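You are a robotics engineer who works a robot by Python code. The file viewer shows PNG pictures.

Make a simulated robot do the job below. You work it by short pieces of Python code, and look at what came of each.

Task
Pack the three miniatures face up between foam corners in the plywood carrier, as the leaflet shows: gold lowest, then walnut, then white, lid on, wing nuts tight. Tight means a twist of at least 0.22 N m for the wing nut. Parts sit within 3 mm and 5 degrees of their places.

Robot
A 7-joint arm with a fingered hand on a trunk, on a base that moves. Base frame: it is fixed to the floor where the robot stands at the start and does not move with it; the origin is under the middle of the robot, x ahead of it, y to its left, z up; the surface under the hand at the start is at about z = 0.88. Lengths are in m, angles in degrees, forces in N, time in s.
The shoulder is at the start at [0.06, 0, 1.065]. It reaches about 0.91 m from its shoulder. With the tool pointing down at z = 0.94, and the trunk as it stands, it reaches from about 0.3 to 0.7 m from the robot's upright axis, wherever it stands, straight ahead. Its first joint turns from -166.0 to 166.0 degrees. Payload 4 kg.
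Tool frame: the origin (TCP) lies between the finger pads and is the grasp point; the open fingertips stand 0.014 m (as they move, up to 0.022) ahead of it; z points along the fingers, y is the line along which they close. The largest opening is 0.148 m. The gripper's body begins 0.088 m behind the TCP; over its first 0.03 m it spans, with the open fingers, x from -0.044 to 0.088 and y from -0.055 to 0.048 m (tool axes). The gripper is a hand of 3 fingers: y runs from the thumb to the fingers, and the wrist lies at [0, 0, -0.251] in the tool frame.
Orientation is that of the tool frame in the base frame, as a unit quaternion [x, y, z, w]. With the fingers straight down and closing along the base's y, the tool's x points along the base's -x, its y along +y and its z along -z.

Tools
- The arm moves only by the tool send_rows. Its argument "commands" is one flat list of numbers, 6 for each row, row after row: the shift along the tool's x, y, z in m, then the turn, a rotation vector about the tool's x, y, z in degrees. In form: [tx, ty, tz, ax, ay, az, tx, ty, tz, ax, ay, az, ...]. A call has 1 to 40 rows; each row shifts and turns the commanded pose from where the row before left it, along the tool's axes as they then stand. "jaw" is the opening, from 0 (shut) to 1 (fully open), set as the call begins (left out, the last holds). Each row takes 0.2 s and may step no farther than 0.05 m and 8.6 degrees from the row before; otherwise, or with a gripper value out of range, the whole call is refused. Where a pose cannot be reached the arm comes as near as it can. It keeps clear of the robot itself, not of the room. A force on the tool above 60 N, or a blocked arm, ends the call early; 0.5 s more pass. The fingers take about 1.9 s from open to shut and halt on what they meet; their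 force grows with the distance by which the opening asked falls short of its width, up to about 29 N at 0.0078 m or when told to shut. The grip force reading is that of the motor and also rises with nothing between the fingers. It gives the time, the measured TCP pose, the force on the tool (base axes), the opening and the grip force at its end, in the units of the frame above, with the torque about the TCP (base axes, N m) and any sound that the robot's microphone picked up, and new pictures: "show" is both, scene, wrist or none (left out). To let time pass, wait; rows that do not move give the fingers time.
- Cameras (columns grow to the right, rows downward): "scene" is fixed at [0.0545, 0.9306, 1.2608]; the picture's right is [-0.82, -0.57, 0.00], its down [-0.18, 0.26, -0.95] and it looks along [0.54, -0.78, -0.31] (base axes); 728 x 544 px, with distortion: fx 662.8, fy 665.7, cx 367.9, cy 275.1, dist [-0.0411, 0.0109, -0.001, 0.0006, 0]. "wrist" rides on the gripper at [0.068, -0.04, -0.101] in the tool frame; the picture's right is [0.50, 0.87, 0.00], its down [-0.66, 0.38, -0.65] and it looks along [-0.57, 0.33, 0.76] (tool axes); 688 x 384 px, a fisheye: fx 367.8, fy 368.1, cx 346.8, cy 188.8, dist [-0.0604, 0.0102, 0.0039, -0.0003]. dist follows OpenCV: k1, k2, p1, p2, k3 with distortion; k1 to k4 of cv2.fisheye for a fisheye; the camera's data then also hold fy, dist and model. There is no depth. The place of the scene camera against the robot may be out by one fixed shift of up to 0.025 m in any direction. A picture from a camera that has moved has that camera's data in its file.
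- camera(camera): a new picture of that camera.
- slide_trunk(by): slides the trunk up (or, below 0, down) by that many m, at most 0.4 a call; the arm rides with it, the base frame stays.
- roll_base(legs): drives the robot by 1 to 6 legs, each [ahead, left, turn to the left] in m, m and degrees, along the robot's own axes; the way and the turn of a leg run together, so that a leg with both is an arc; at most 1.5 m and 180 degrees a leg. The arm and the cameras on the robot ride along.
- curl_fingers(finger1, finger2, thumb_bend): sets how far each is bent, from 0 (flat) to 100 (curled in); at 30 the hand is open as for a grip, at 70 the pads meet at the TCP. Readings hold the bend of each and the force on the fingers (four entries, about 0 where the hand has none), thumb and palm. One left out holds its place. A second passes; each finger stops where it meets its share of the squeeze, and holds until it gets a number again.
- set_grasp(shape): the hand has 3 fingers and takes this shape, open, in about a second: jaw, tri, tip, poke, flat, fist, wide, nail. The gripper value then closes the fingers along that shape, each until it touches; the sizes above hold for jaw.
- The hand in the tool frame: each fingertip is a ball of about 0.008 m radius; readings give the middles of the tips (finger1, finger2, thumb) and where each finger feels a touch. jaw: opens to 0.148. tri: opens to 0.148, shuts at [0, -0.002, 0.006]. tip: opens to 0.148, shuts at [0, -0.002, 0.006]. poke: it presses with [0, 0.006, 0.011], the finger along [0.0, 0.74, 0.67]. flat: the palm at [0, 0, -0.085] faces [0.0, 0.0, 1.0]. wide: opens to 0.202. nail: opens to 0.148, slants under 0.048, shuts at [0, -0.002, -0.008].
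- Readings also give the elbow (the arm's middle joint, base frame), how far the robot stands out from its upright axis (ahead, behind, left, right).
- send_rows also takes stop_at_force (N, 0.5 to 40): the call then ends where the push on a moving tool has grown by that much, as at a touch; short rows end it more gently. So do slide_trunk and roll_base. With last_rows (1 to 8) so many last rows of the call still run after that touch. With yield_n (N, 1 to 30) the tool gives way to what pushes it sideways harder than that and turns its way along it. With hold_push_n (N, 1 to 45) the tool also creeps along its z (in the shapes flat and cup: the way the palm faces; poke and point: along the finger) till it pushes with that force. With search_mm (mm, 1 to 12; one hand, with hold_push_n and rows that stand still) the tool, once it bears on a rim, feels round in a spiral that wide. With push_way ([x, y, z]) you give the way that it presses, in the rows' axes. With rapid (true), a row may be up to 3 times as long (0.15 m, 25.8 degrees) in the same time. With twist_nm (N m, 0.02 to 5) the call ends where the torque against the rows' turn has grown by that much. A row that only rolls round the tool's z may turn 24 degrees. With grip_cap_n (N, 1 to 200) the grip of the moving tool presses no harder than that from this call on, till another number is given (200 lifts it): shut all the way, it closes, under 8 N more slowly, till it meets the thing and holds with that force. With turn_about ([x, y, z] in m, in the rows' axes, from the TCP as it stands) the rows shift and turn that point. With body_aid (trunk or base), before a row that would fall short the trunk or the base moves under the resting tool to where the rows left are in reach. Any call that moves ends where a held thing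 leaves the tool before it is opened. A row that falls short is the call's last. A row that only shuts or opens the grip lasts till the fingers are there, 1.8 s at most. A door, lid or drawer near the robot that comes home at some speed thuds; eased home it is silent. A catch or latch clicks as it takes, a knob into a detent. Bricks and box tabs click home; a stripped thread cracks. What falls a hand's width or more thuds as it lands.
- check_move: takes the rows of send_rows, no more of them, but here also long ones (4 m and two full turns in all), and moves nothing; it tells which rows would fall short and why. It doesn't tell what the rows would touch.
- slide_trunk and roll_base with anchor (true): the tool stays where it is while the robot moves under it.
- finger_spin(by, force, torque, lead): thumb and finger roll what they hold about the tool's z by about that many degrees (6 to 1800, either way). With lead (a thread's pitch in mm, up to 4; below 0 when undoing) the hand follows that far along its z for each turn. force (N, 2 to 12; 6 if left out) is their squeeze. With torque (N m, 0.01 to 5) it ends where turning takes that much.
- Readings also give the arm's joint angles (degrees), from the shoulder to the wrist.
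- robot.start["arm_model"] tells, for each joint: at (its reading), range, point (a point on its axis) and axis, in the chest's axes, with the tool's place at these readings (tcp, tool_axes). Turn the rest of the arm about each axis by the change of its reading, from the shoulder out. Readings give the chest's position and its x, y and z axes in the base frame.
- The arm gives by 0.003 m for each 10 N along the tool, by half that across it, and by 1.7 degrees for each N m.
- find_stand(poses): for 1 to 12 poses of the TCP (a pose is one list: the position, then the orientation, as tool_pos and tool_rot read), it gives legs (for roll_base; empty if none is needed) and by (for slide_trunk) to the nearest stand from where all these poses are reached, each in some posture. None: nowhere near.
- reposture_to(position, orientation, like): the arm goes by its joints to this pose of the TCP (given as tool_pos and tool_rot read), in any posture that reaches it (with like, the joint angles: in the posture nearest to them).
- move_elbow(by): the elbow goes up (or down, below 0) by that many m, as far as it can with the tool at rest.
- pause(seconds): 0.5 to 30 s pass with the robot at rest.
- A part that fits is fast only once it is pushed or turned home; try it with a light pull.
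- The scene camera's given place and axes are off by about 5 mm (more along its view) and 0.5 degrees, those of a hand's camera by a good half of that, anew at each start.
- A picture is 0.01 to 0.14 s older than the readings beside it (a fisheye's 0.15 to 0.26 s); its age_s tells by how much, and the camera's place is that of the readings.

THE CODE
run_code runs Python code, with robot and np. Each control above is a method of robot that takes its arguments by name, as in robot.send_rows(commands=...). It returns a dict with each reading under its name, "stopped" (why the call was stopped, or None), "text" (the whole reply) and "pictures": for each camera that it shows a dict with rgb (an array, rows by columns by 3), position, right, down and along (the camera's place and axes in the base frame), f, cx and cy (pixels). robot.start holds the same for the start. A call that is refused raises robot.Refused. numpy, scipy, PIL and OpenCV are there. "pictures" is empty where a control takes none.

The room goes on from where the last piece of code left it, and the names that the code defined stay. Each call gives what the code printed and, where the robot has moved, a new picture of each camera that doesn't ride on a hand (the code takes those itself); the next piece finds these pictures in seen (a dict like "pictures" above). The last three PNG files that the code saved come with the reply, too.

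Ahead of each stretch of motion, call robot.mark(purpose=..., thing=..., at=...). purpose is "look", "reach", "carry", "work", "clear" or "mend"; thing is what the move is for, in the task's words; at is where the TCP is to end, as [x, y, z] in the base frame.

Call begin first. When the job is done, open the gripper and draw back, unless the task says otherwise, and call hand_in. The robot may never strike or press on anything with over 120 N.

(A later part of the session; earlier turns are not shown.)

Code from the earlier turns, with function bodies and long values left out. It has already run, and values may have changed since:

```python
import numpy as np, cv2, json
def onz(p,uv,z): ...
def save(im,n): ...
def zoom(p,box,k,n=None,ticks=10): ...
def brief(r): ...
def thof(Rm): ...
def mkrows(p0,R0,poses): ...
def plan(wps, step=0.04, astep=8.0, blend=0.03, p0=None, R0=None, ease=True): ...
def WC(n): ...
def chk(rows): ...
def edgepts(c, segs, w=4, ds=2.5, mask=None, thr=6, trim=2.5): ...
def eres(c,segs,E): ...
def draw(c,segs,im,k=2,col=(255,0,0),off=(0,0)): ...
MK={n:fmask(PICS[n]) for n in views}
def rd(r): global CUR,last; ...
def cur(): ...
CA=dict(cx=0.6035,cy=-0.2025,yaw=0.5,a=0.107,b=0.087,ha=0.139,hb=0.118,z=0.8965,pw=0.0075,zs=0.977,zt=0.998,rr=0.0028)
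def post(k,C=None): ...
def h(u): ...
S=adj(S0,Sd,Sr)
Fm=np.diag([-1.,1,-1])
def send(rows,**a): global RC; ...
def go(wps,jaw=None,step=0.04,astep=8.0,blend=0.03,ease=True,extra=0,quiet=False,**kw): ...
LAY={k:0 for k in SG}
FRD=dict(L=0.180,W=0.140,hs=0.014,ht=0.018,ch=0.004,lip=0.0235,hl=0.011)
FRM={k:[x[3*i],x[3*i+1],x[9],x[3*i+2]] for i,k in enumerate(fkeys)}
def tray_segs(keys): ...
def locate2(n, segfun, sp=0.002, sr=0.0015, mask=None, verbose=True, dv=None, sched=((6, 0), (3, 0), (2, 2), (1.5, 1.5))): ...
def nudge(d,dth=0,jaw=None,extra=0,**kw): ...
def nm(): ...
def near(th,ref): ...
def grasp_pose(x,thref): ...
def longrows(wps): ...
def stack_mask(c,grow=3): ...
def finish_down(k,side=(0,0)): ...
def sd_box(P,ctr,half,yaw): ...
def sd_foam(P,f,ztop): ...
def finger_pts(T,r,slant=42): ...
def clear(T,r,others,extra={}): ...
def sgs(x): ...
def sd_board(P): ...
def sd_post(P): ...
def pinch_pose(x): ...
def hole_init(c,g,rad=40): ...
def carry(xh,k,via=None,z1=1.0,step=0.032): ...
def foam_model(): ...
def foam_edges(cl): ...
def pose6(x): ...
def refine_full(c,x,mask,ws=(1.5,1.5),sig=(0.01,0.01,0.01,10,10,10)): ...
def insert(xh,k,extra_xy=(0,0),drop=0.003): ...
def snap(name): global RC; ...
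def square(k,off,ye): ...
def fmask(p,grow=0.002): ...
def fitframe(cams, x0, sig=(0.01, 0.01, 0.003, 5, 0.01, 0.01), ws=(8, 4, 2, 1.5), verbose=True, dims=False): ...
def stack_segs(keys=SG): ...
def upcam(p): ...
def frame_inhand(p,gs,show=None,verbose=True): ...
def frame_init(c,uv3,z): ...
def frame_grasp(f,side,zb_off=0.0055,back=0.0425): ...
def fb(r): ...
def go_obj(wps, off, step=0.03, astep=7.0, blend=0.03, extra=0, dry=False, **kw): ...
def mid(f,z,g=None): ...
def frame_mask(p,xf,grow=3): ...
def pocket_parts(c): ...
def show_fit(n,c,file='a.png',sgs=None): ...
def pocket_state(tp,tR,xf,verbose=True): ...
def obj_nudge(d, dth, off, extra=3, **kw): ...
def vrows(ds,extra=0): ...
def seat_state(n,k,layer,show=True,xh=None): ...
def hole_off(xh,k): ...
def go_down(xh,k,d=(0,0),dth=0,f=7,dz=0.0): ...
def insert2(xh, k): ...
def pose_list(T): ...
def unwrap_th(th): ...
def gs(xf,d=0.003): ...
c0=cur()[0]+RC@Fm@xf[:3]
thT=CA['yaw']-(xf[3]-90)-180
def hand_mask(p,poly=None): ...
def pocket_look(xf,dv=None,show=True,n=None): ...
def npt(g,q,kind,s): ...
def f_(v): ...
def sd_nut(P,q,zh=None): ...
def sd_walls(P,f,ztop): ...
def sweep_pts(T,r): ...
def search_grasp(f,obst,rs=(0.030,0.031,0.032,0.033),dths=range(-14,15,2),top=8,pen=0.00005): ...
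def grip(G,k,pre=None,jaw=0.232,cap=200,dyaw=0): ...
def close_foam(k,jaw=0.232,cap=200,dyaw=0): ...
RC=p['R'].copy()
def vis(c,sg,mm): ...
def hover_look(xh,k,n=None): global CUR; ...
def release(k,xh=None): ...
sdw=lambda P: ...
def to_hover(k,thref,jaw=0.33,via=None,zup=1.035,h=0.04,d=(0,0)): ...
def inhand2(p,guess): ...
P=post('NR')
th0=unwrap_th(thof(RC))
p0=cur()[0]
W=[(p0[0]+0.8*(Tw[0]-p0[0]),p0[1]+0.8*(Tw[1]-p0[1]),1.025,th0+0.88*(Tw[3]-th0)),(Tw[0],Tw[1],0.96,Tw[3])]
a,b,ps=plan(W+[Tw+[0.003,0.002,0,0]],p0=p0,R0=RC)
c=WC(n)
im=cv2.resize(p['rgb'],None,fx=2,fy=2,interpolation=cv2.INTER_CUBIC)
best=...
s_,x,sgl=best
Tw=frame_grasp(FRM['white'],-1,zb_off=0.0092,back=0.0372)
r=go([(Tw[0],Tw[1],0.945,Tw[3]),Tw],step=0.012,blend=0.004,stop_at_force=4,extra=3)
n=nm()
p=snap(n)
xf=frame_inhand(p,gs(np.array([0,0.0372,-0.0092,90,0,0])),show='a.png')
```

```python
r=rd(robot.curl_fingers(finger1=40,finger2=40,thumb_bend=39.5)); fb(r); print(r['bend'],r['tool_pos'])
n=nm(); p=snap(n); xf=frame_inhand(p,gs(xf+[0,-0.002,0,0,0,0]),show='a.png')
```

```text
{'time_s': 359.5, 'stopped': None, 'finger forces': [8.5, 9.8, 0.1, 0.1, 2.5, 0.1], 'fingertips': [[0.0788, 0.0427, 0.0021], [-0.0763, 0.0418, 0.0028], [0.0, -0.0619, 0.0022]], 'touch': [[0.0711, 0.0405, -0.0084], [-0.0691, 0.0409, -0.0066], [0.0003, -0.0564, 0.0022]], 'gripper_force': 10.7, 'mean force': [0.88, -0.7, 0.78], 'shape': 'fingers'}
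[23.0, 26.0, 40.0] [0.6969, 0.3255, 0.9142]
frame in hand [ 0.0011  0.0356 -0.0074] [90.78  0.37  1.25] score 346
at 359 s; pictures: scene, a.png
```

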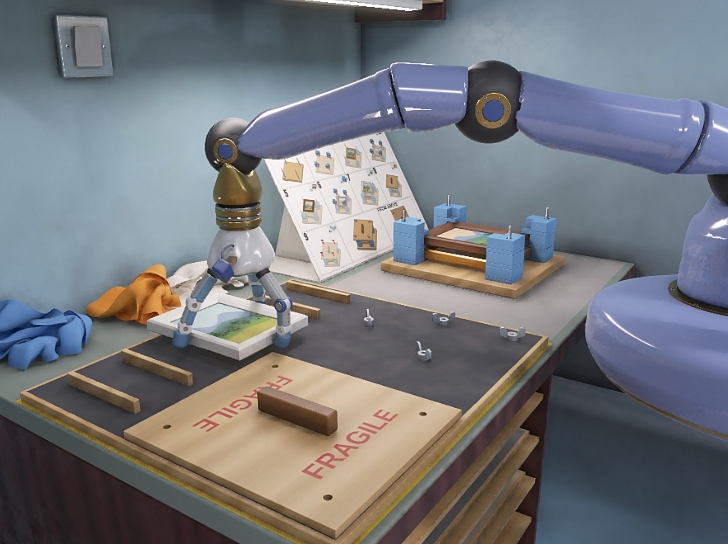

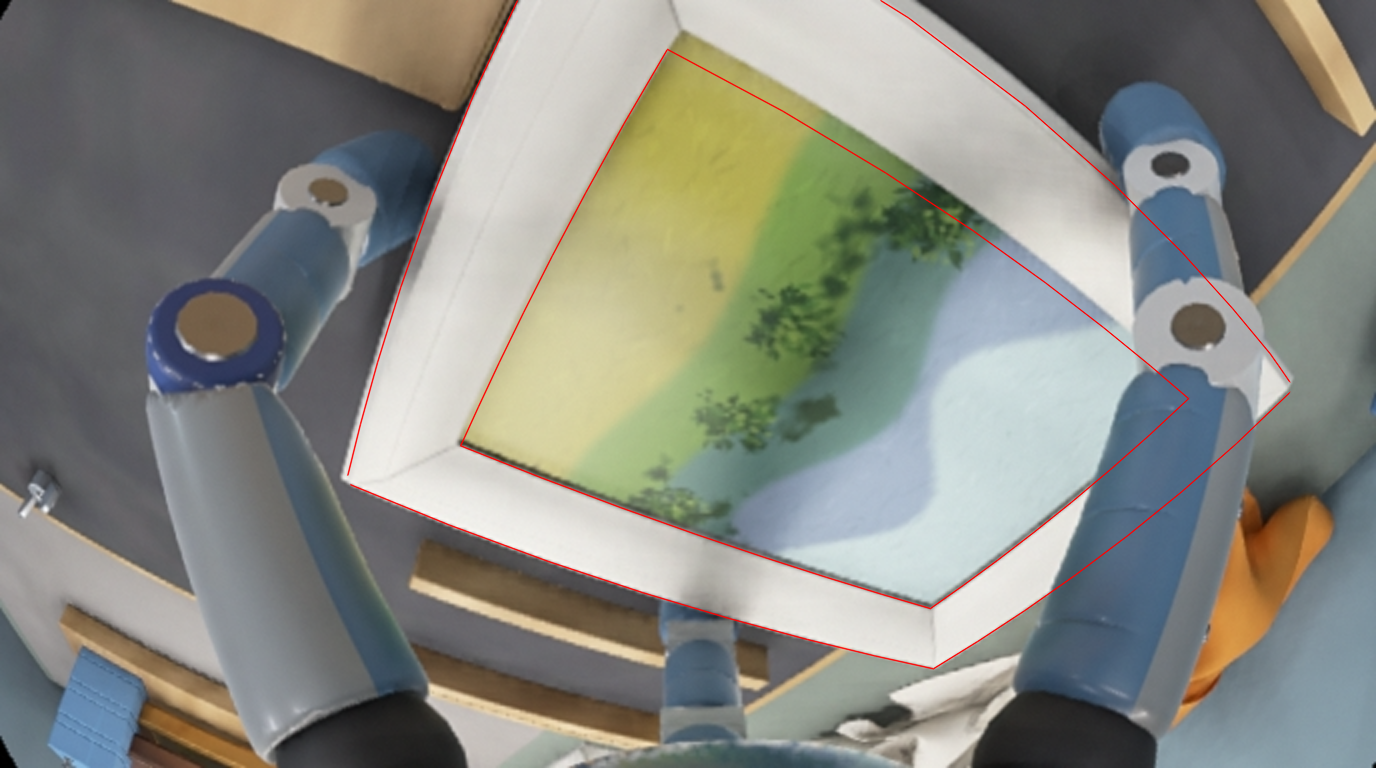

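```python
def gs(xf,d=0.002): return [xf]+[xf+np.r_[v,0,0,0] for v in([0,-d,0],[0,d,0],[d,0,0],[-d,0,0],[0,0,d],[0,0,-d],[-d,-d,0],[-d,0,-d],[-2*d,0,0])]
xf=frame_inhand(p,gs(np.array([-0.001,0.035,-0.0075,90,0,-0.6])))
robot.mark(purpose='carry',thing='white miniature',at=[0.569,-0.205,0.966])
r=send(vrows([(0,0,0.004),(0,0,0.004)],3)); brief(r); fb(r)
n=nm(); p=snap(n); xf=frame_inhand(p,gs(xf),show='a.png')
```

```text
frame in hand [-0.0013  0.035  -0.0071] [89.85  0.13 -0.56] score 327
t 360.5 stop None pos [0.6953, 0.3265, 0.9218] th -179.03 z [-0.0028 -0.     -1.    ] F [-0.5, 0.0, -1.5] T [-0.02, 0.05, 0.0] gap 0.1165 gf 11.5
{'time_s': 360.5, 'stopped': None, 'finger forces': [9.3, 10.2, 0.0, 0.0, 2.9, 0.0], 'fingertips': [[0.0788, 0.0427, 0.0021], [-0.0743, 0.042, 0.0031], [0.0001, -0.0614, 0.0076]], 'touch': [[0.0717, 0.0418, -0.0077], [-0.0675, 0.0408, -0.0077], [-0.0003, -0.0547, 0.0065]], 'gripper_force': 11.5, 'mean force': [0.16, -0.3, -2.07], 'shape': 'fingers'}
frame in hand [-0.0019  0.0359 -0.0075] [89.53  2.08 -0.3 ] score 349
at 361 s; pictures: scene, a.png
```

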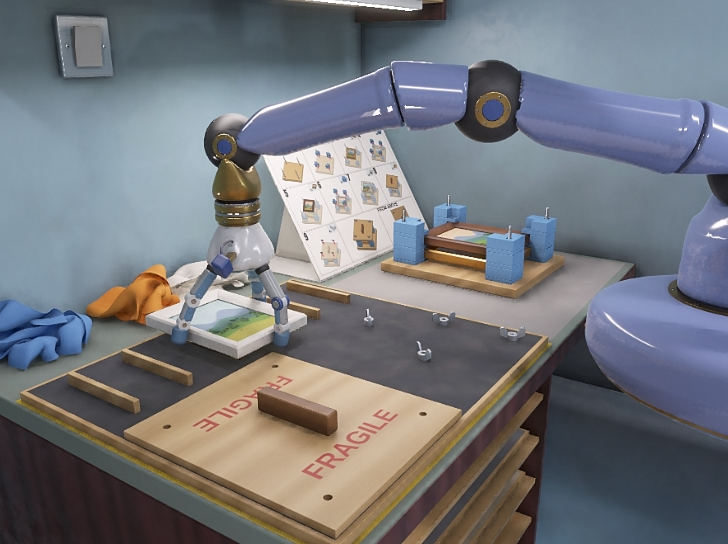

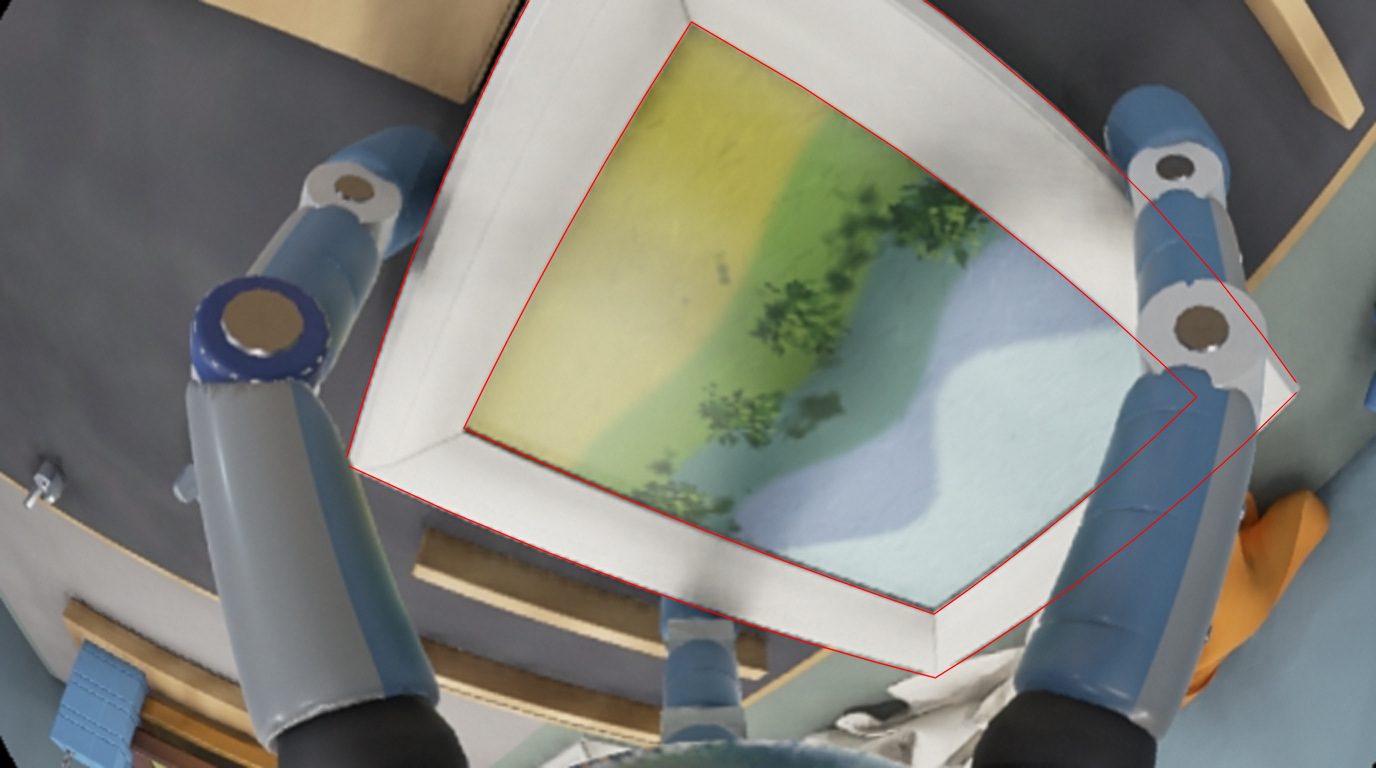

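```python
r=rd(robot.curl_fingers(thumb_bend=43)); fb(r); print(r['bend'],r['tool_pos'])
n=nm(); p=snap(n); xf=frame_inhand(p,gs(xf+[0,0.001,0,0,-0.5,0]),show='a.png')
```

```text
{'time_s': 361.4, 'stopped': None, 'finger forces': [9.4, 10.3, 0.0, 0.0, 2.3, 0.1], 'fingertips': [[0.0797, 0.0433, 0.0016], [-0.0743, 0.042, 0.0031], [-0.0001, -0.062, 0.0032]], 'touch': [[0.0721, 0.0426, -0.0074], [-0.0675, 0.0407, -0.0074], [0.0002, -0.0563, 0.0036]], 'gripper_force': 11.3, 'mean force': [0.27, 0.0, -1.63], 'shape': 'fingers'}
[23.0, 27.0, 38.0] [0.6953, 0.3265, 0.9218]
frame in hand [-0.0027  0.0351 -0.006 ] [89.54 -0.14  0.84] score 353
at 361 s; pictures: scene, a.png
```

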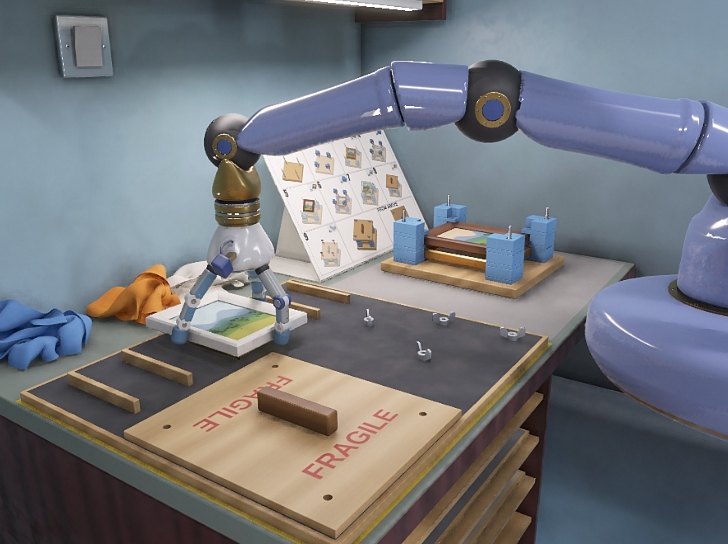

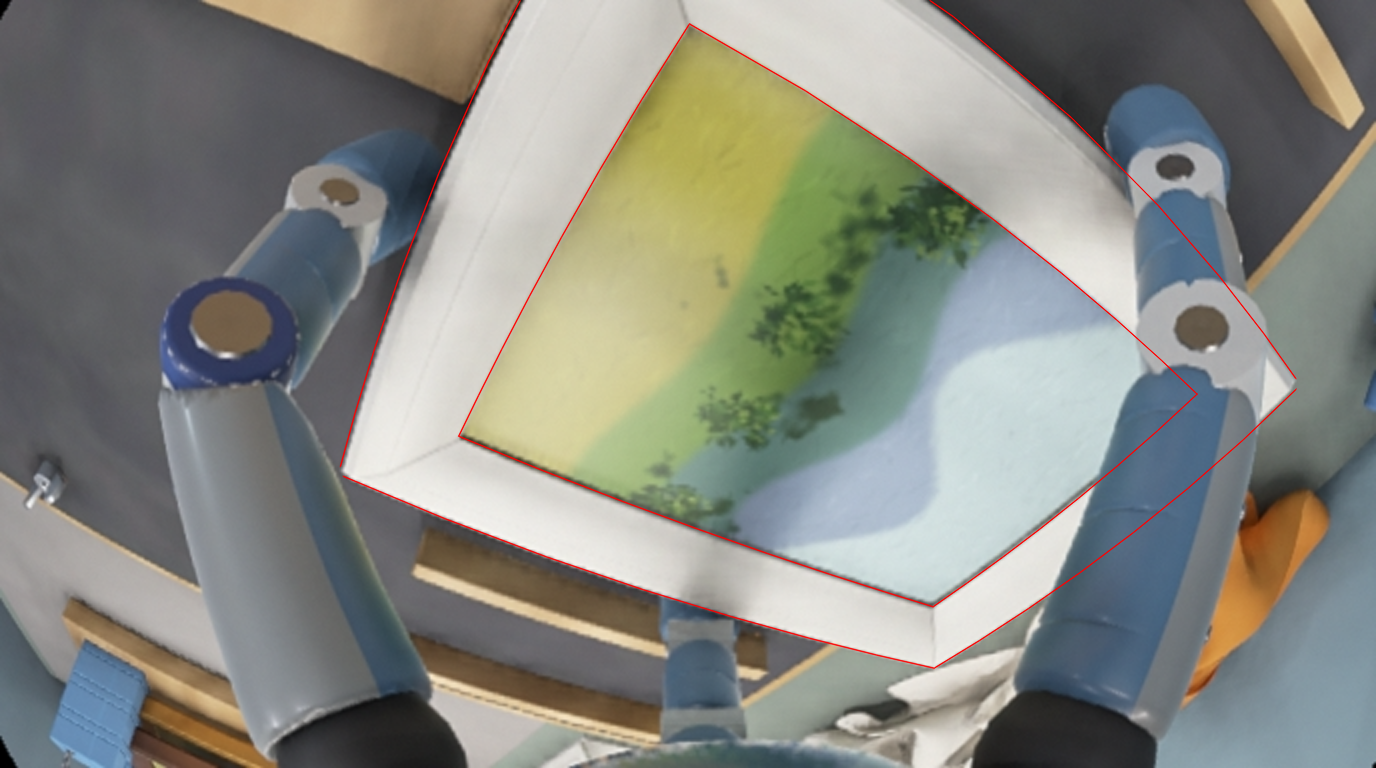

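```python
r=rd(robot.curl_fingers(thumb_bend=48)); fb(r); print(r['bend'],r['tool_pos'])
n=nm(); p=snap(n); xf=frame_inhand(p,gs(xf+[0.001,0.002,0,0,0,-0.8]),show='a.png')
```

```text
{'time_s': 362.3, 'stopped': None, 'finger forces': [8.6, 8.9, 0.0, 0.0, 5.9, 0.1], 'fingertips': [[0.0789, 0.0459, 0.0006], [-0.0739, 0.0435, 0.0034], [0.0003, -0.0524, 0.0056]], 'touch': [[0.0717, 0.0446, -0.0042], [-0.0685, 0.0427, -0.0039], [0.0013, -0.0465, 0.0064]], 'gripper_force': 11.9, 'mean force': [-0.26, -0.14, -1.21], 'shape': 'fingers'}
[22.0, 27.0, 40.0] [0.6955, 0.3267, 0.9223]
frame in hand [-0.0026  0.0446 -0.0098] [90.01 -1.92  0.7 ] score 494
at 362 s; pictures: scene, a.png
```

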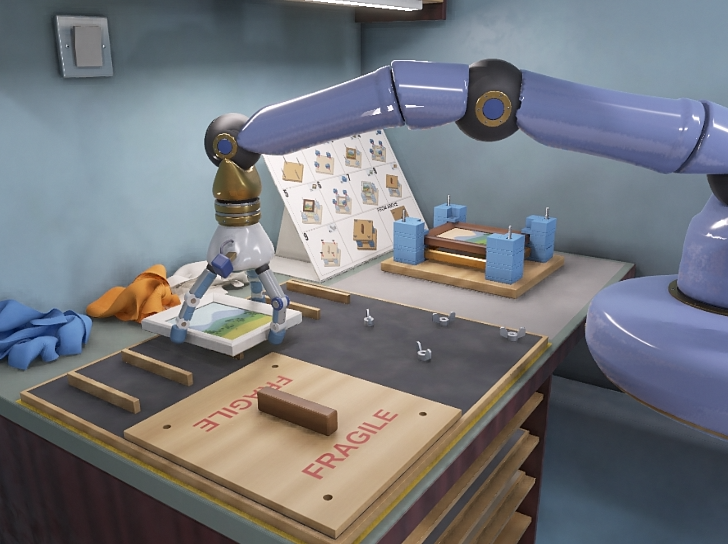

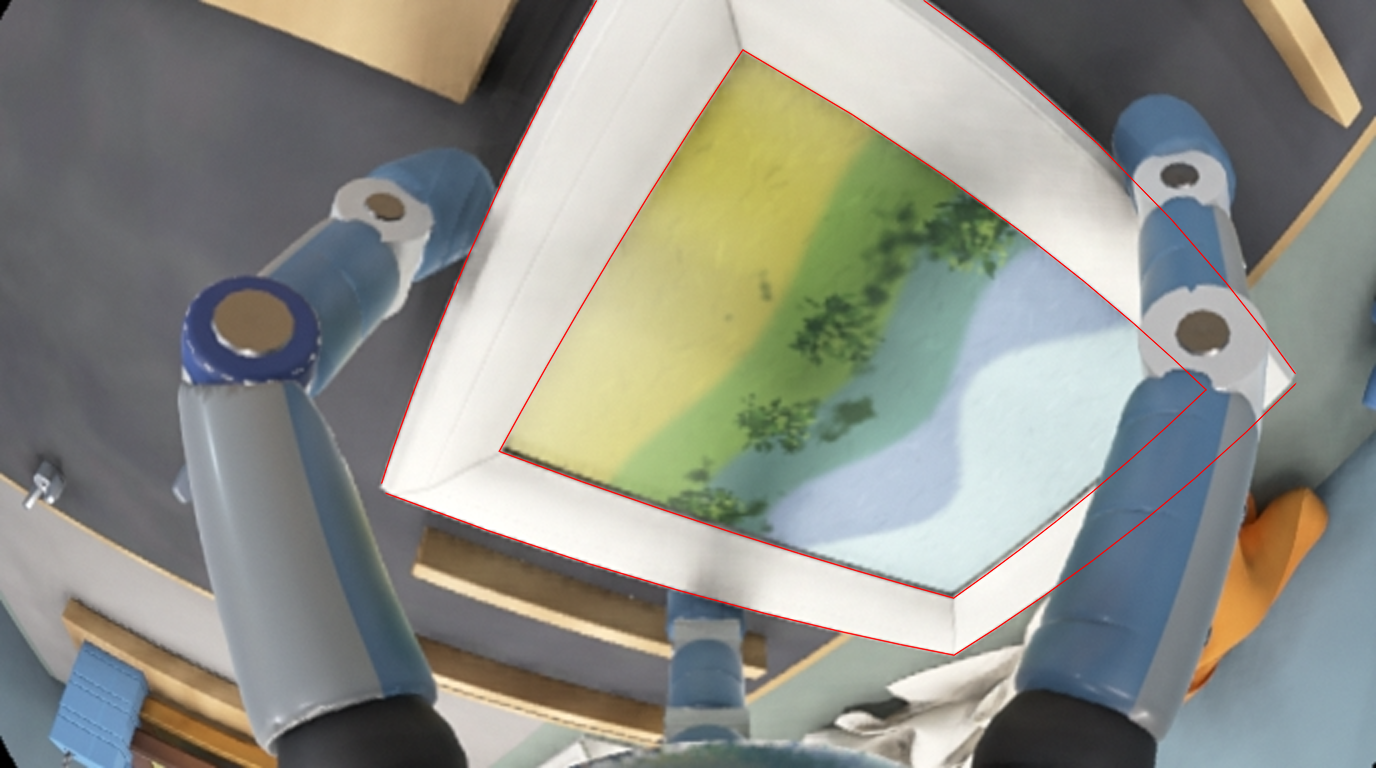

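```python
r=send(vrows([(0,0,0.006),(0,0,0.008)],2)); fb(r)
n=nm(); p=snap(n); x2=frame_inhand(p,gs(xf))
assert abs(x2[2]-xf[2])<0.0015 and min(r['finger forces'][:2])>7 and r['finger forces'][4]>2
xf=x2
c0=cur()[0]+RC@Fm@xf[:3]; th0=unwrap_th(thof(RC)); thT=CA['yaw']-(xf[3]-90)-180; print(c0,th0,thT)
W=[mid(0.02,0.95),mid(0.5,1.022),mid(1,1.014)]
r=go_obj(W,xf,step=0.034,blend=0.025,extra=3); fb(r)
THUMBPOLY=np.array([(500,185),(470,145),(420,145),(335,190),(258,272),(195,285),(176,340),(178,420),(220,640),(272,768),(474,768),(440,690),(322,392),(330,365),(410,308),(420,278),(478,255)])
xf,ol,ye,n=pocket_look(xf)
```

```text
{'time_s': 363.6, 'stopped': None, 'finger forces': [0.0, 2.2, 0.1, 0.0, 1.7, 0.0], 'fingertips': [[0.0612, 0.0391, 0.009], [-0.054, 0.0378, 0.0111], [0.0001, -0.038, 0.005]], 'touch': [None, [-0.0487, 0.0367, 0.0128], [-0.0007, -0.0362, 0.0098]], 'gripper_force': 2.3, 'mean force': [-0.14, -1.48, 2.24], 'shape': 'fingers'}
frame in hand [ 0.0028  0.0517 -0.0237] [ 91.26  -2.57 -12.75] score 185
Traceback (most recent call last):
  File "code163", line 4, in <module>
    assert abs(x2[2]-xf[2])<0.0015 and min(r['finger forces'][:2])>7 and r['finger forces'][4]>2
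           ^^^^^^^^^^^^^^^^^^^^^^^^^^^^^^^^^^^^^^^^^^^^^^^^^^^^^^^^^^^^^^^^^^^^^^^^^^^^^^^^^^^^^
AssertionError
at 364 s; pictures: scene
```

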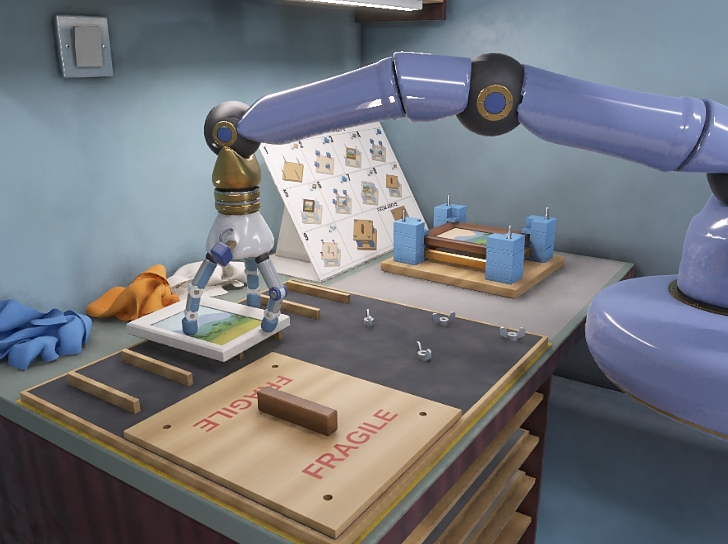

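```python
print(last['text'])
n=nm(); p=snap(n); save(cv2.resize(p['rgb'],None,fx=2,fy=2,interpolation=cv2.INTER_CUBIC),'a.png')
ims=[robot.camera(camera='scene')['pictures']['scene']['rgb'].astype(np.float32) for i in range(4)]
sc=dict(S); sc['rgb']=np.mean(ims,0).astype(np.uint8)
zoom(sc,(100,260,320,390),6,'b.png')
```

```text
time_s: 363.6
tool_pos: [0.6959, 0.3259, 0.9357]
tool_rot: [0.701, 0.713, 0.0, 0.001]
ft_force: [-0.6, -2.8, 2.3]
mean force: [-0.14, -1.48, 2.24]
wrist_torque: [-0.05, 0.0, -0.02]
finger_gap: 0.0836
gripper_force: 2.3
shape: fingers
bend: [35.0, 38.0, 52.0]
finger forces: [0.0, 2.2, 0.1, 0.0, 1.7, 0.0]
fingertips: [[0.0612, 0.0391, 0.009], [-0.054, 0.0378, 0.0111], [0.0001, -0.038, 0.005]]
touch: [-, [-0.0487, 0.0367, 0.0128], [-0.0007, -0.0362, 0.0098]]
joint angles: [-32.6, 69.9, -8.3, 34.6, 8.0, 75.9, 26.6]
elbow: [0.4138, 0.1744, 1.2315]
joints allow a turn about the tool's z of: [150.0, -210.0]
trunk travel left (down, up): [-0.584, 0.006]
robot x, y, heading: [0.0702, -0.0019, -0.1]
stands out: [0.675, 0.324, 0.42, 0.263]
chest position: [0.0731, 0.0013, 1.1472]
chest axes: [[1.0, -0.0018, 0.0], [0.0018, 1.0, 0.0], [0.0, 0.0, 1.0]]
at 364 s; pictures: a.png, b.png
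```

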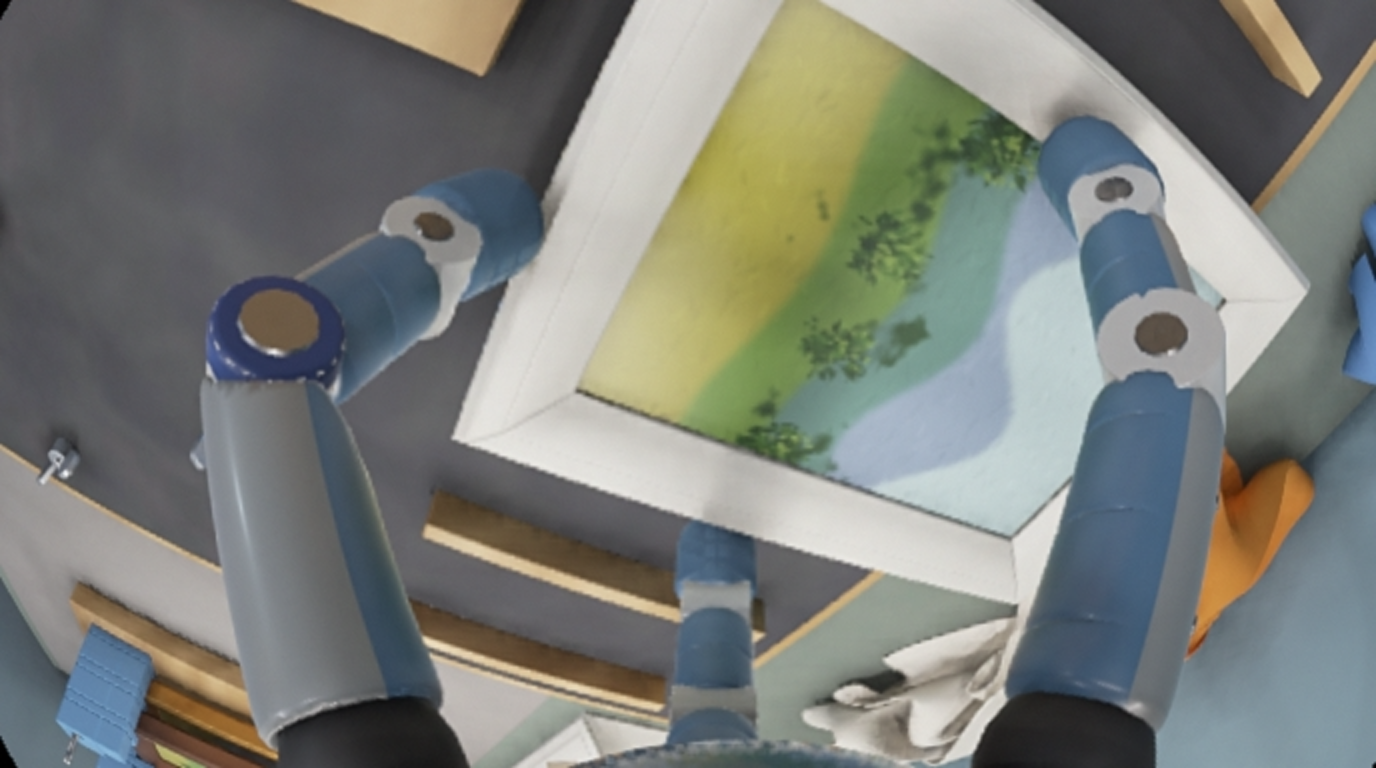

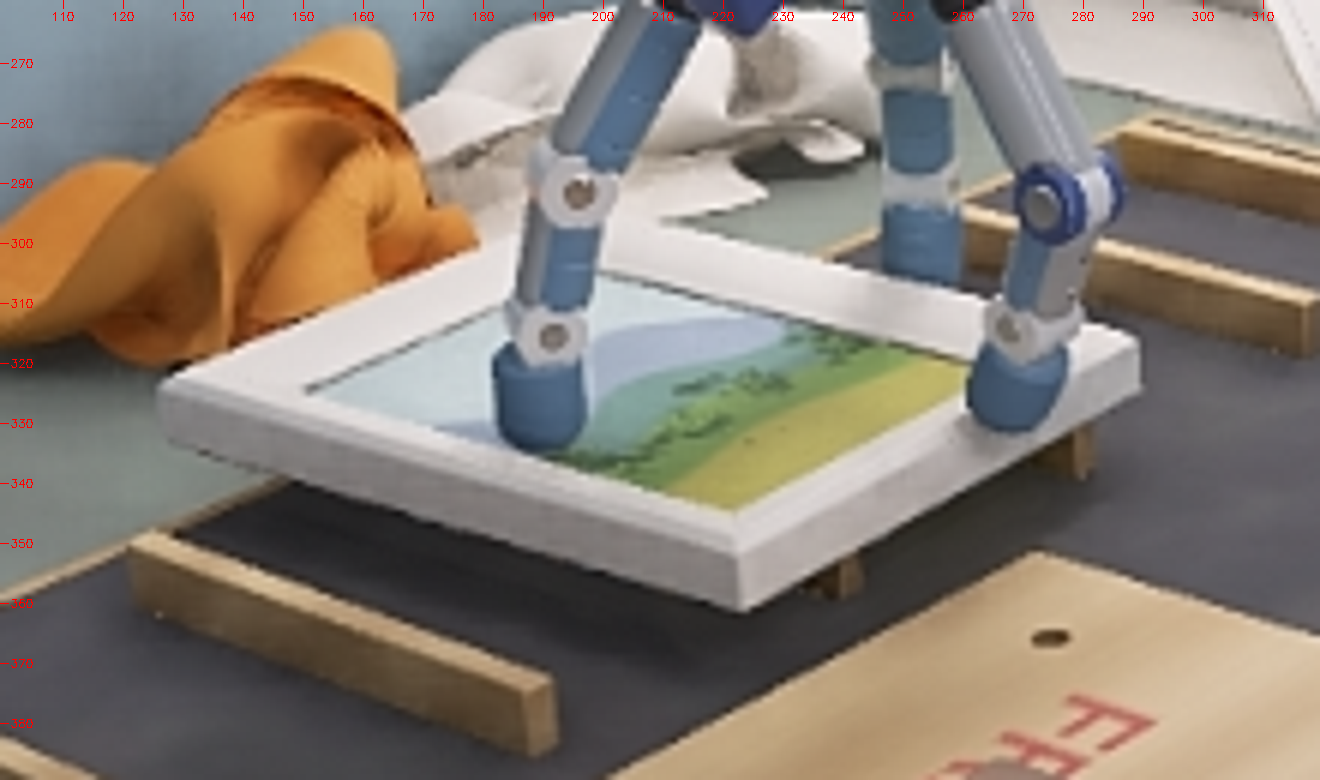

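```python
robot.mark(purpose='mend',thing='white miniature',at=[0.696,0.326,0.958])
rows=vrows([(-0.002,-0.003,0.008),(-0.002,-0.002,0.012)],2); print(chk(rows))
r=send(rows); brief(r); fb(r)
n=nm(); p=snap(n); c=WC(n); MK[n]=fmask(p); print(n)
im=cv2.resize(p['rgb'],None,fx=2,fy=2,interpolation=cv2.INTER_CUBIC); save(im.copy(),'b.png')
def find_frame(c,m,g,ds=(0,0.004,-0.004),dy=(0,2,-2)):
    best=None
    for dx in ds:
        for dy_ in ds:
            for da in dy:
                x,sgl=fitframe([(c,m)],[g[0]+dx,g[1]+dy_,0.9075,g[3]+da],sig=(0.01,0.01,0.002,5,0.3,0.3),ws=(10,6,3,2,1.5),verbose=False)
                E=edgepts(c,sgl[0],w=1.5,mask=m,thr=4); s_=(np.abs(eres(c,sgl[0],E))<0.6).sum()
                if best is None or s_>best[0]: best=(s_,x,sgl)
    print(best[0],best[1][:6].round(4)); return best[1],best[2]
P=onz(WC('w'+str(int(n[1:])-1)),h([(578,391),(1012,537),(1224,302)]),0.9075+FRD['hl']); print(P); ctr=(P[0]+P[2])/2; d=P[1]-P[0]; g=[ctr[0],ctr[1],0.9075,np.degrees(np.arctan2(d[1],d[0]))]; print(g)
x,sgl=find_frame(c,MK[n],g); draw(c,sgl[0],im); save(im,'a.png')
```

```text
(True, 'every row is in reach\nfingertips at the last pose, as now bent (base frame): [[0.73, 0.383, 0.946], [0.73, 0.268, 0.945], [0.654, 0.321, 0.95]]')
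t 364.5 stop stopped in row 3: the held thing left the tool; the commanded pose is now the measured one pos [0.6939, 0.3246, 0.9444] th -178.87 z [ 0.0015 -0.0042 -1.    ] F [0.1, -0.2, 0.2] T [-0.02, -0.04, -0.05] gap 0.0758 gf 0.3
{'time_s': 364.5, 'stopped': 'stopped in row 3: the held thing left the tool; the commanded pose is now the measured one', 'finger forces': [0.0, 1.0, 0.0, 0.0, 0.1, 0.0], 'fingertips': [[0.0564, 0.0372, 0.0101], [-0.0385, 0.0313, 0.0103], [0.0004, -0.0338, 0.0033]], 'touch': [None, [-0.0384, 0.0324, 0.0179], None], 'gripper_force': 0.3, 'mean force': None, 'shape': 'fingers'}
w137
[[0.68552486 0.28707035 0.91485883]
 [0.82344743 0.30030385 0.91485883]
 [0.8081198  0.39688767 0.91485883]]
[np.float64(0.7468223289559862), np.float64(0.34197900977104073), 0.9075, np.float64(5.480680367056553)]
412 [ 0.7466  0.3556  0.9053  3.9384 -0.6214 -0.2105]
at 365 s; pictures: scene, b.png, a.png
```

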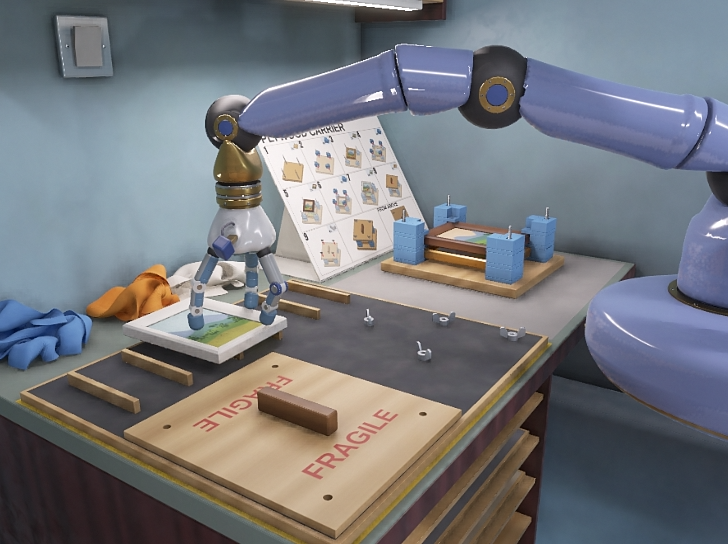

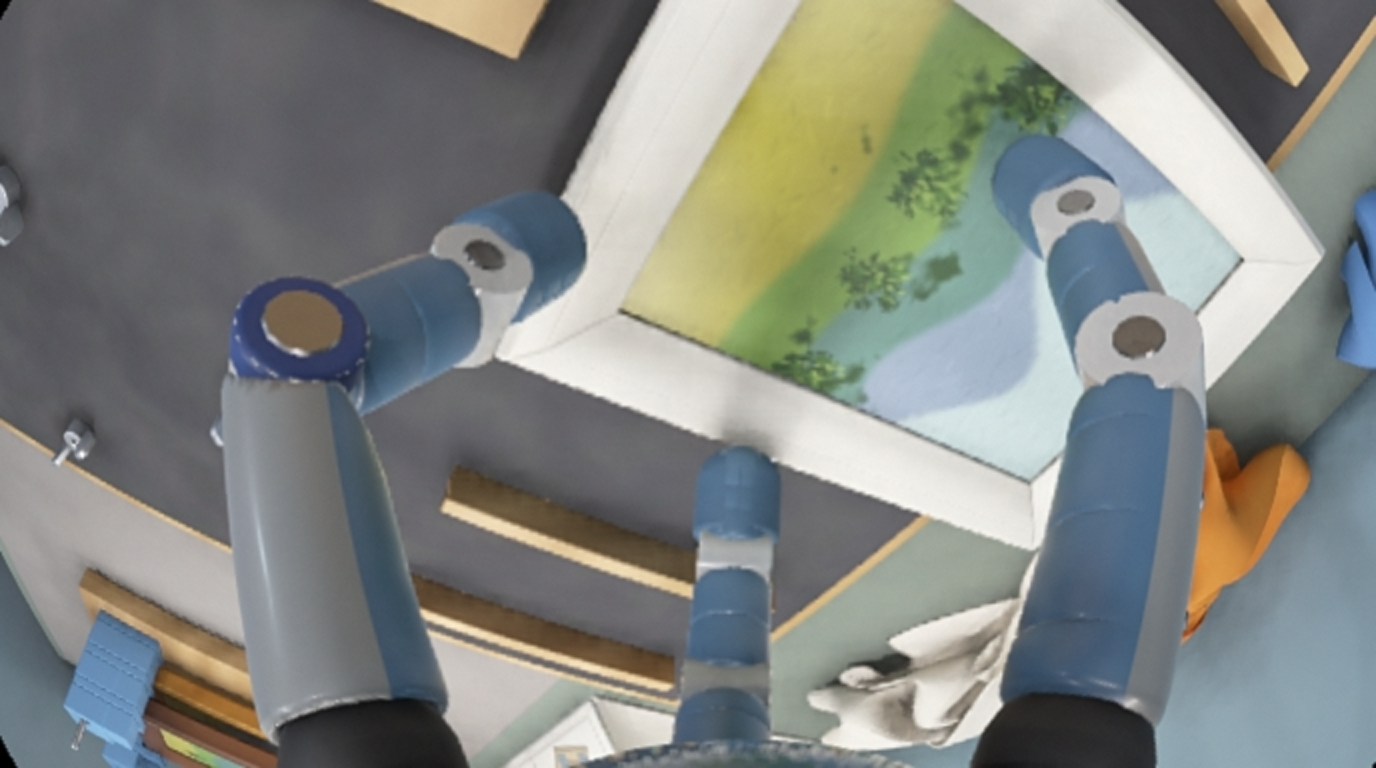

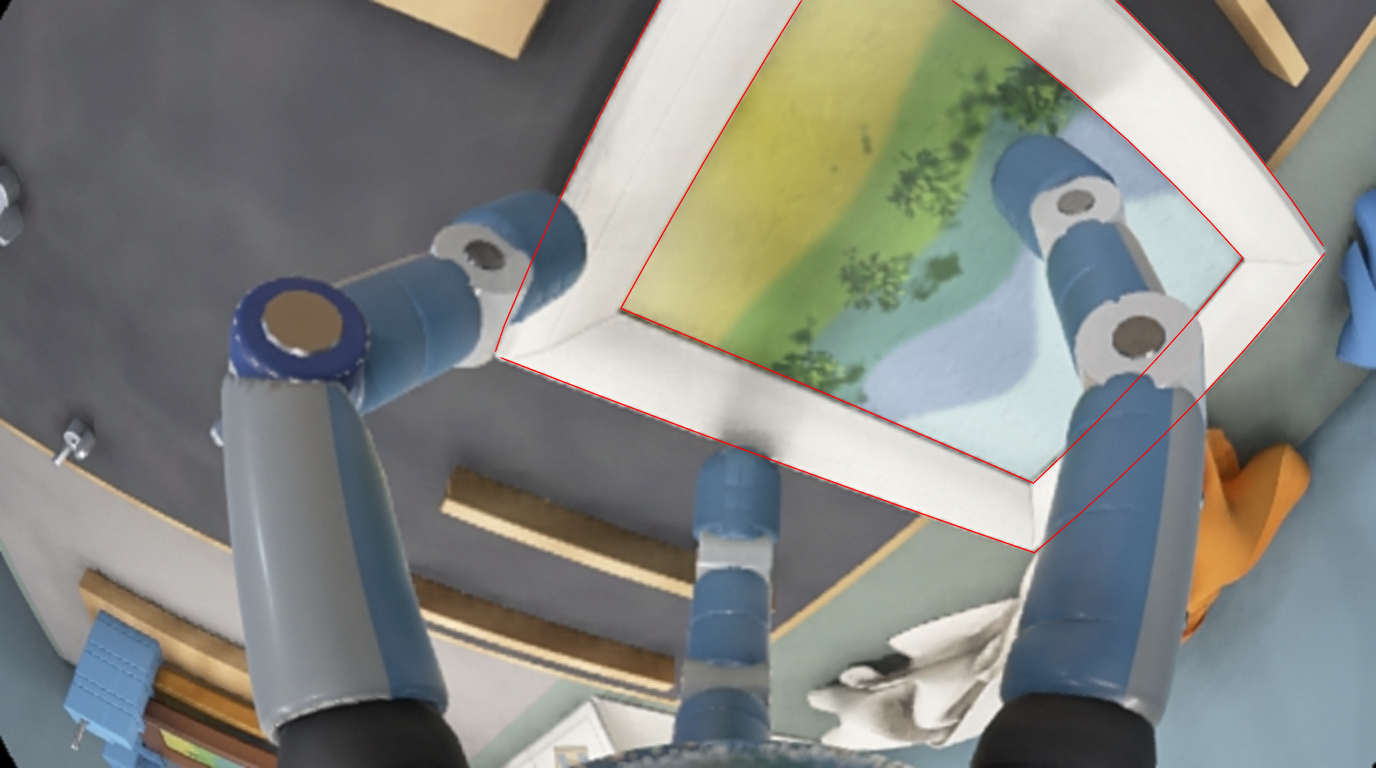

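```python
robot.mark(purpose='mend',thing='white miniature',at=[0.7095,0.353,0.9165])
r=send(vrows([(0,-0.004,0.009),(0,-0.004,0.009)]),jaw=1.0); brief(r); fb(r)
assert not r['stopped'] and max(r['finger forces'])<0.5
r=rd(robot.roll_base(legs=[[0.0,0.06,0.0]])); print(r['stopped'],r['robot x, y, heading'],r['chest position'],r['tool_pos'],r['fingertips'])
n=nm(); p=snap(n); RC=p['R'].copy(); c=WC(n); MK[n]=fmask(p); print(n)
im=cv2.resize(p['rgb'],None,fx=2,fy=2,interpolation=cv2.INTER_CUBIC)
x,sgl=find_frame(c,MK[n],x[:4],dy=(0,)); draw(c,sgl[0],im); save(im,'a.png')
```

```text
t 365.4 stop None pos [0.692, 0.316, 0.9603] th -178.87 z [ 0.     -0.0028 -1.    ] F [0.8, 0.2, 0.3] T [0.02, 0.03, 0.0] gap 0.1403 gf 0.3
{'time_s': 365.4, 'stopped': None, 'finger forces': [0.0, 0.0, 0.0, 0.0, 0.0, 0.1], 'fingertips': [[0.0705, 0.0417, 0.0062], [-0.0724, 0.0406, 0.005], [0.0003, -0.0796, 0.0076]], 'touch': None, 'gripper_force': 0.3, 'mean force': None, 'shape': 'jaw'}
None [0.0698, 0.0577, -0.3] [0.0732, 0.0578, 1.1478] [0.6928, 0.3738, 0.9606] [[0.0705, 0.0417, 0.0062], [-0.0715, 0.0412, 0.0061], [-0.0004, -0.0831, 0.0049]]
w138
381 [ 0.7455  0.3566  0.9085  4.0582 -0.0173  0.0079]
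at 367 s; pictures: scene, a.png
```

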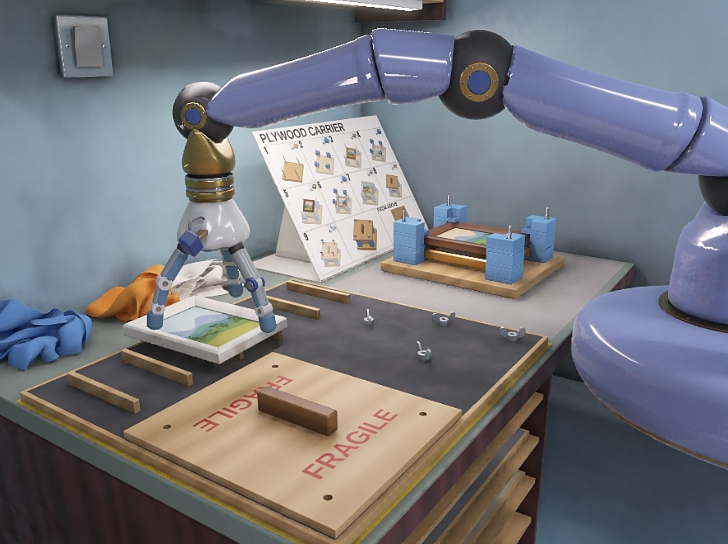

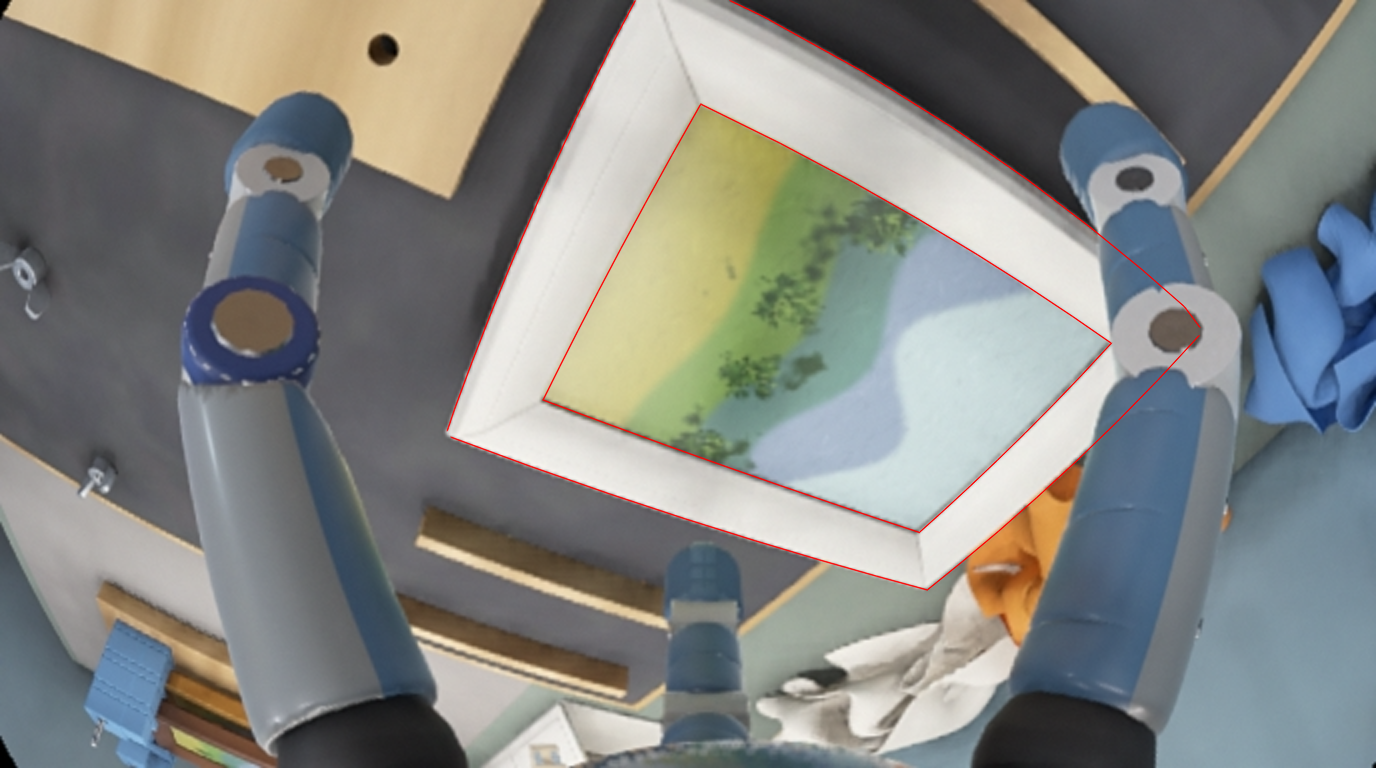

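```python
FRM['white']=list(x[:4])
Tw=frame_grasp(FRM['white'],-1,zb_off=0.0085,back=0.036); Tw[3]-=360; print(Tw)
robot.mark(purpose='mend',thing='white miniature',at=[float(t) for t in Tw[:3]])
r=rd(robot.curl_fingers(finger1=18,finger2=18,thumb_bend=38)); fb(r)
r=go([(Tw[0],Tw[1],0.942,Tw[3])],step=0.015,extra=3); fb(r)
n=nm(); p=snap(n); xf=frame_inhand(p,gs(np.array([0,0.036,-0.034,90,0,-0.5])),show='a.png')
```

```text
[   0.70963168    0.3540416     0.91701074 -175.94183942]
{'time_s': 367.7, 'stopped': None, 'finger forces': [0.0, 0.1, 0.0, 0.1, 0.0, 0.0], 'fingertips': [[0.0833, 0.048, -0.0007], [-0.0839, 0.0472, -0.0013], [-0.0005, -0.075, 0.0067]], 'touch': None, 'gripper_force': 0.2, 'mean force': [-0.4, -0.2, -0.12], 'shape': 'fingers'}
t 369.3 stop None pos [0.711, 0.3553, 0.9415] th -176.11 z [-2.8e-03 -1.0e-04 -1.0e+00] F [-0.4, -0.9, -0.8] T [0.04, -0.01, 0.0] gap 0.1239 gf 0.0
{'time_s': 369.3, 'stopped': None, 'finger forces': [0.1, 0.0, 0.0, 0.1, 0.1, 0.0], 'fingertips': [[0.0833, 0.048, -0.0007], [-0.0839, 0.0472, -0.0013], [0.0, -0.063, 0.0054]], 'touch': None, 'gripper_force': 0.0, 'mean force': [-0.16, 0.13, 0.16], 'shape': 'fingers'}
frame in hand [ 0.0021  0.036  -0.0336] [90.08  0.16 -0.54] score 462
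at 369 s; pictures: scene, a.png
```

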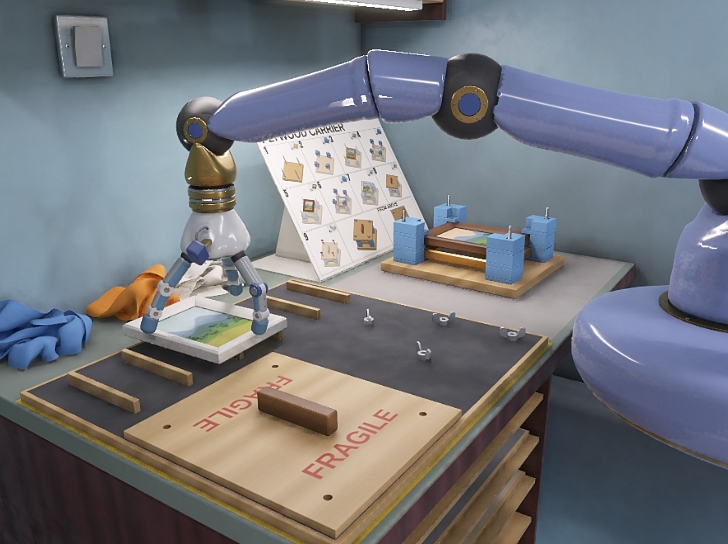

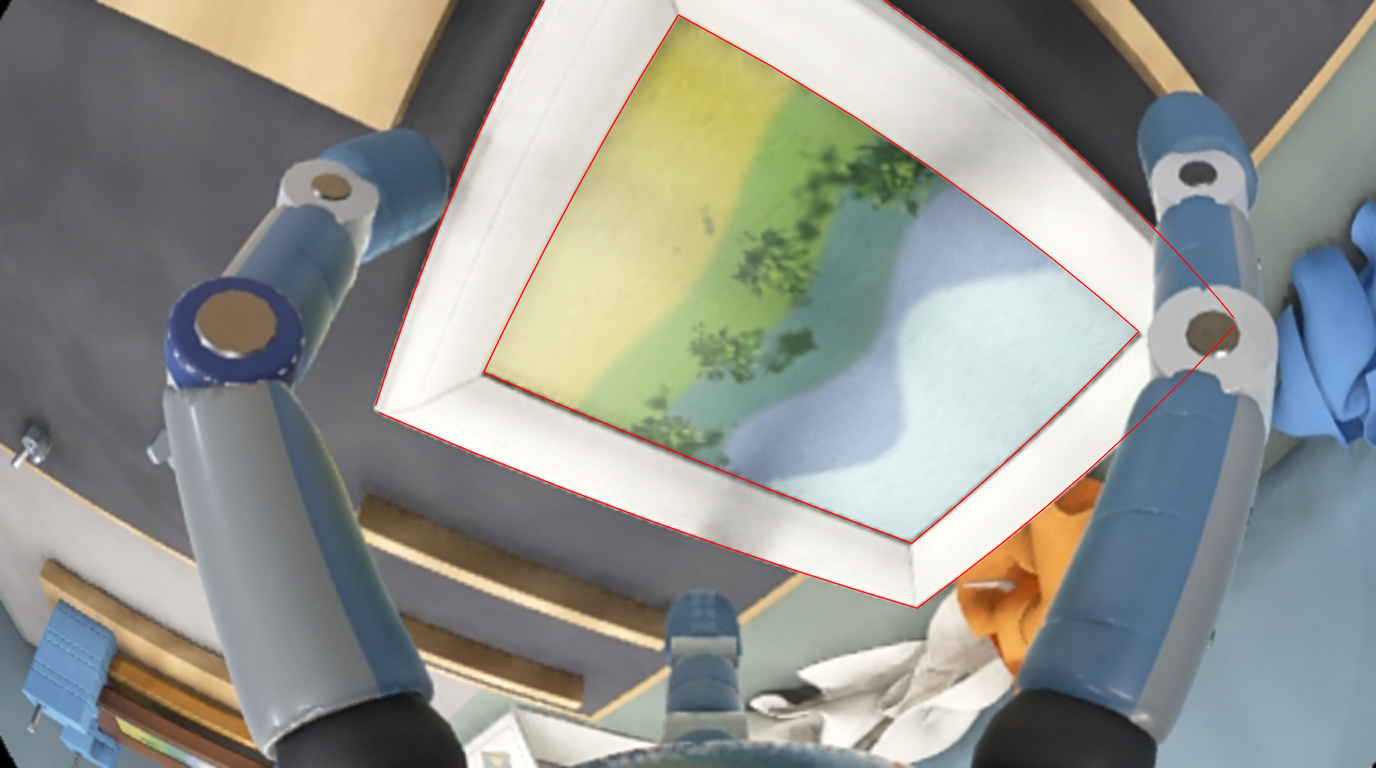

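```python
d=RC@Fm@np.array([0.0016,-0.0008,0])
r=send(vrows([(d[0],d[1],-0.005),(0,0,-0.01),(0,0,-0.0105)],3),stop_at_force=2.5); brief(r); fb(r)
n=nm(); p=snap(n); xf=frame_inhand(p,gs(np.array([0,0.036,-0.008,90,0,-0.5])),show='a.png')
```

```text
t 371.1 stop None pos [0.7101, 0.3524, 0.9165] th -176.11 z [-2.8e-03 -1.0e-04 -1.0e+00] F [-0.2, 0.7, 0.3] T [-0.02, 0.02, -0.01] gap 0.1247 gf 0.0
{'time_s': 371.1, 'stopped': None, 'finger forces': [0.0, 0.0, 0.1, 0.1, 0.0, 0.1], 'fingertips': [[0.0833, 0.048, -0.0007], [-0.0839, 0.0472, -0.0013], [0.0006, -0.0642, 0.0055]], 'touch': None, 'gripper_force': 0.0, 'mean force': [0.14, 0.41, -0.02], 'shape': 'fingers'}
frame in hand [ 0.      0.0381 -0.0073] [89.83 -0.12  0.84] score 543
at 371 s; pictures: scene, a.png
```

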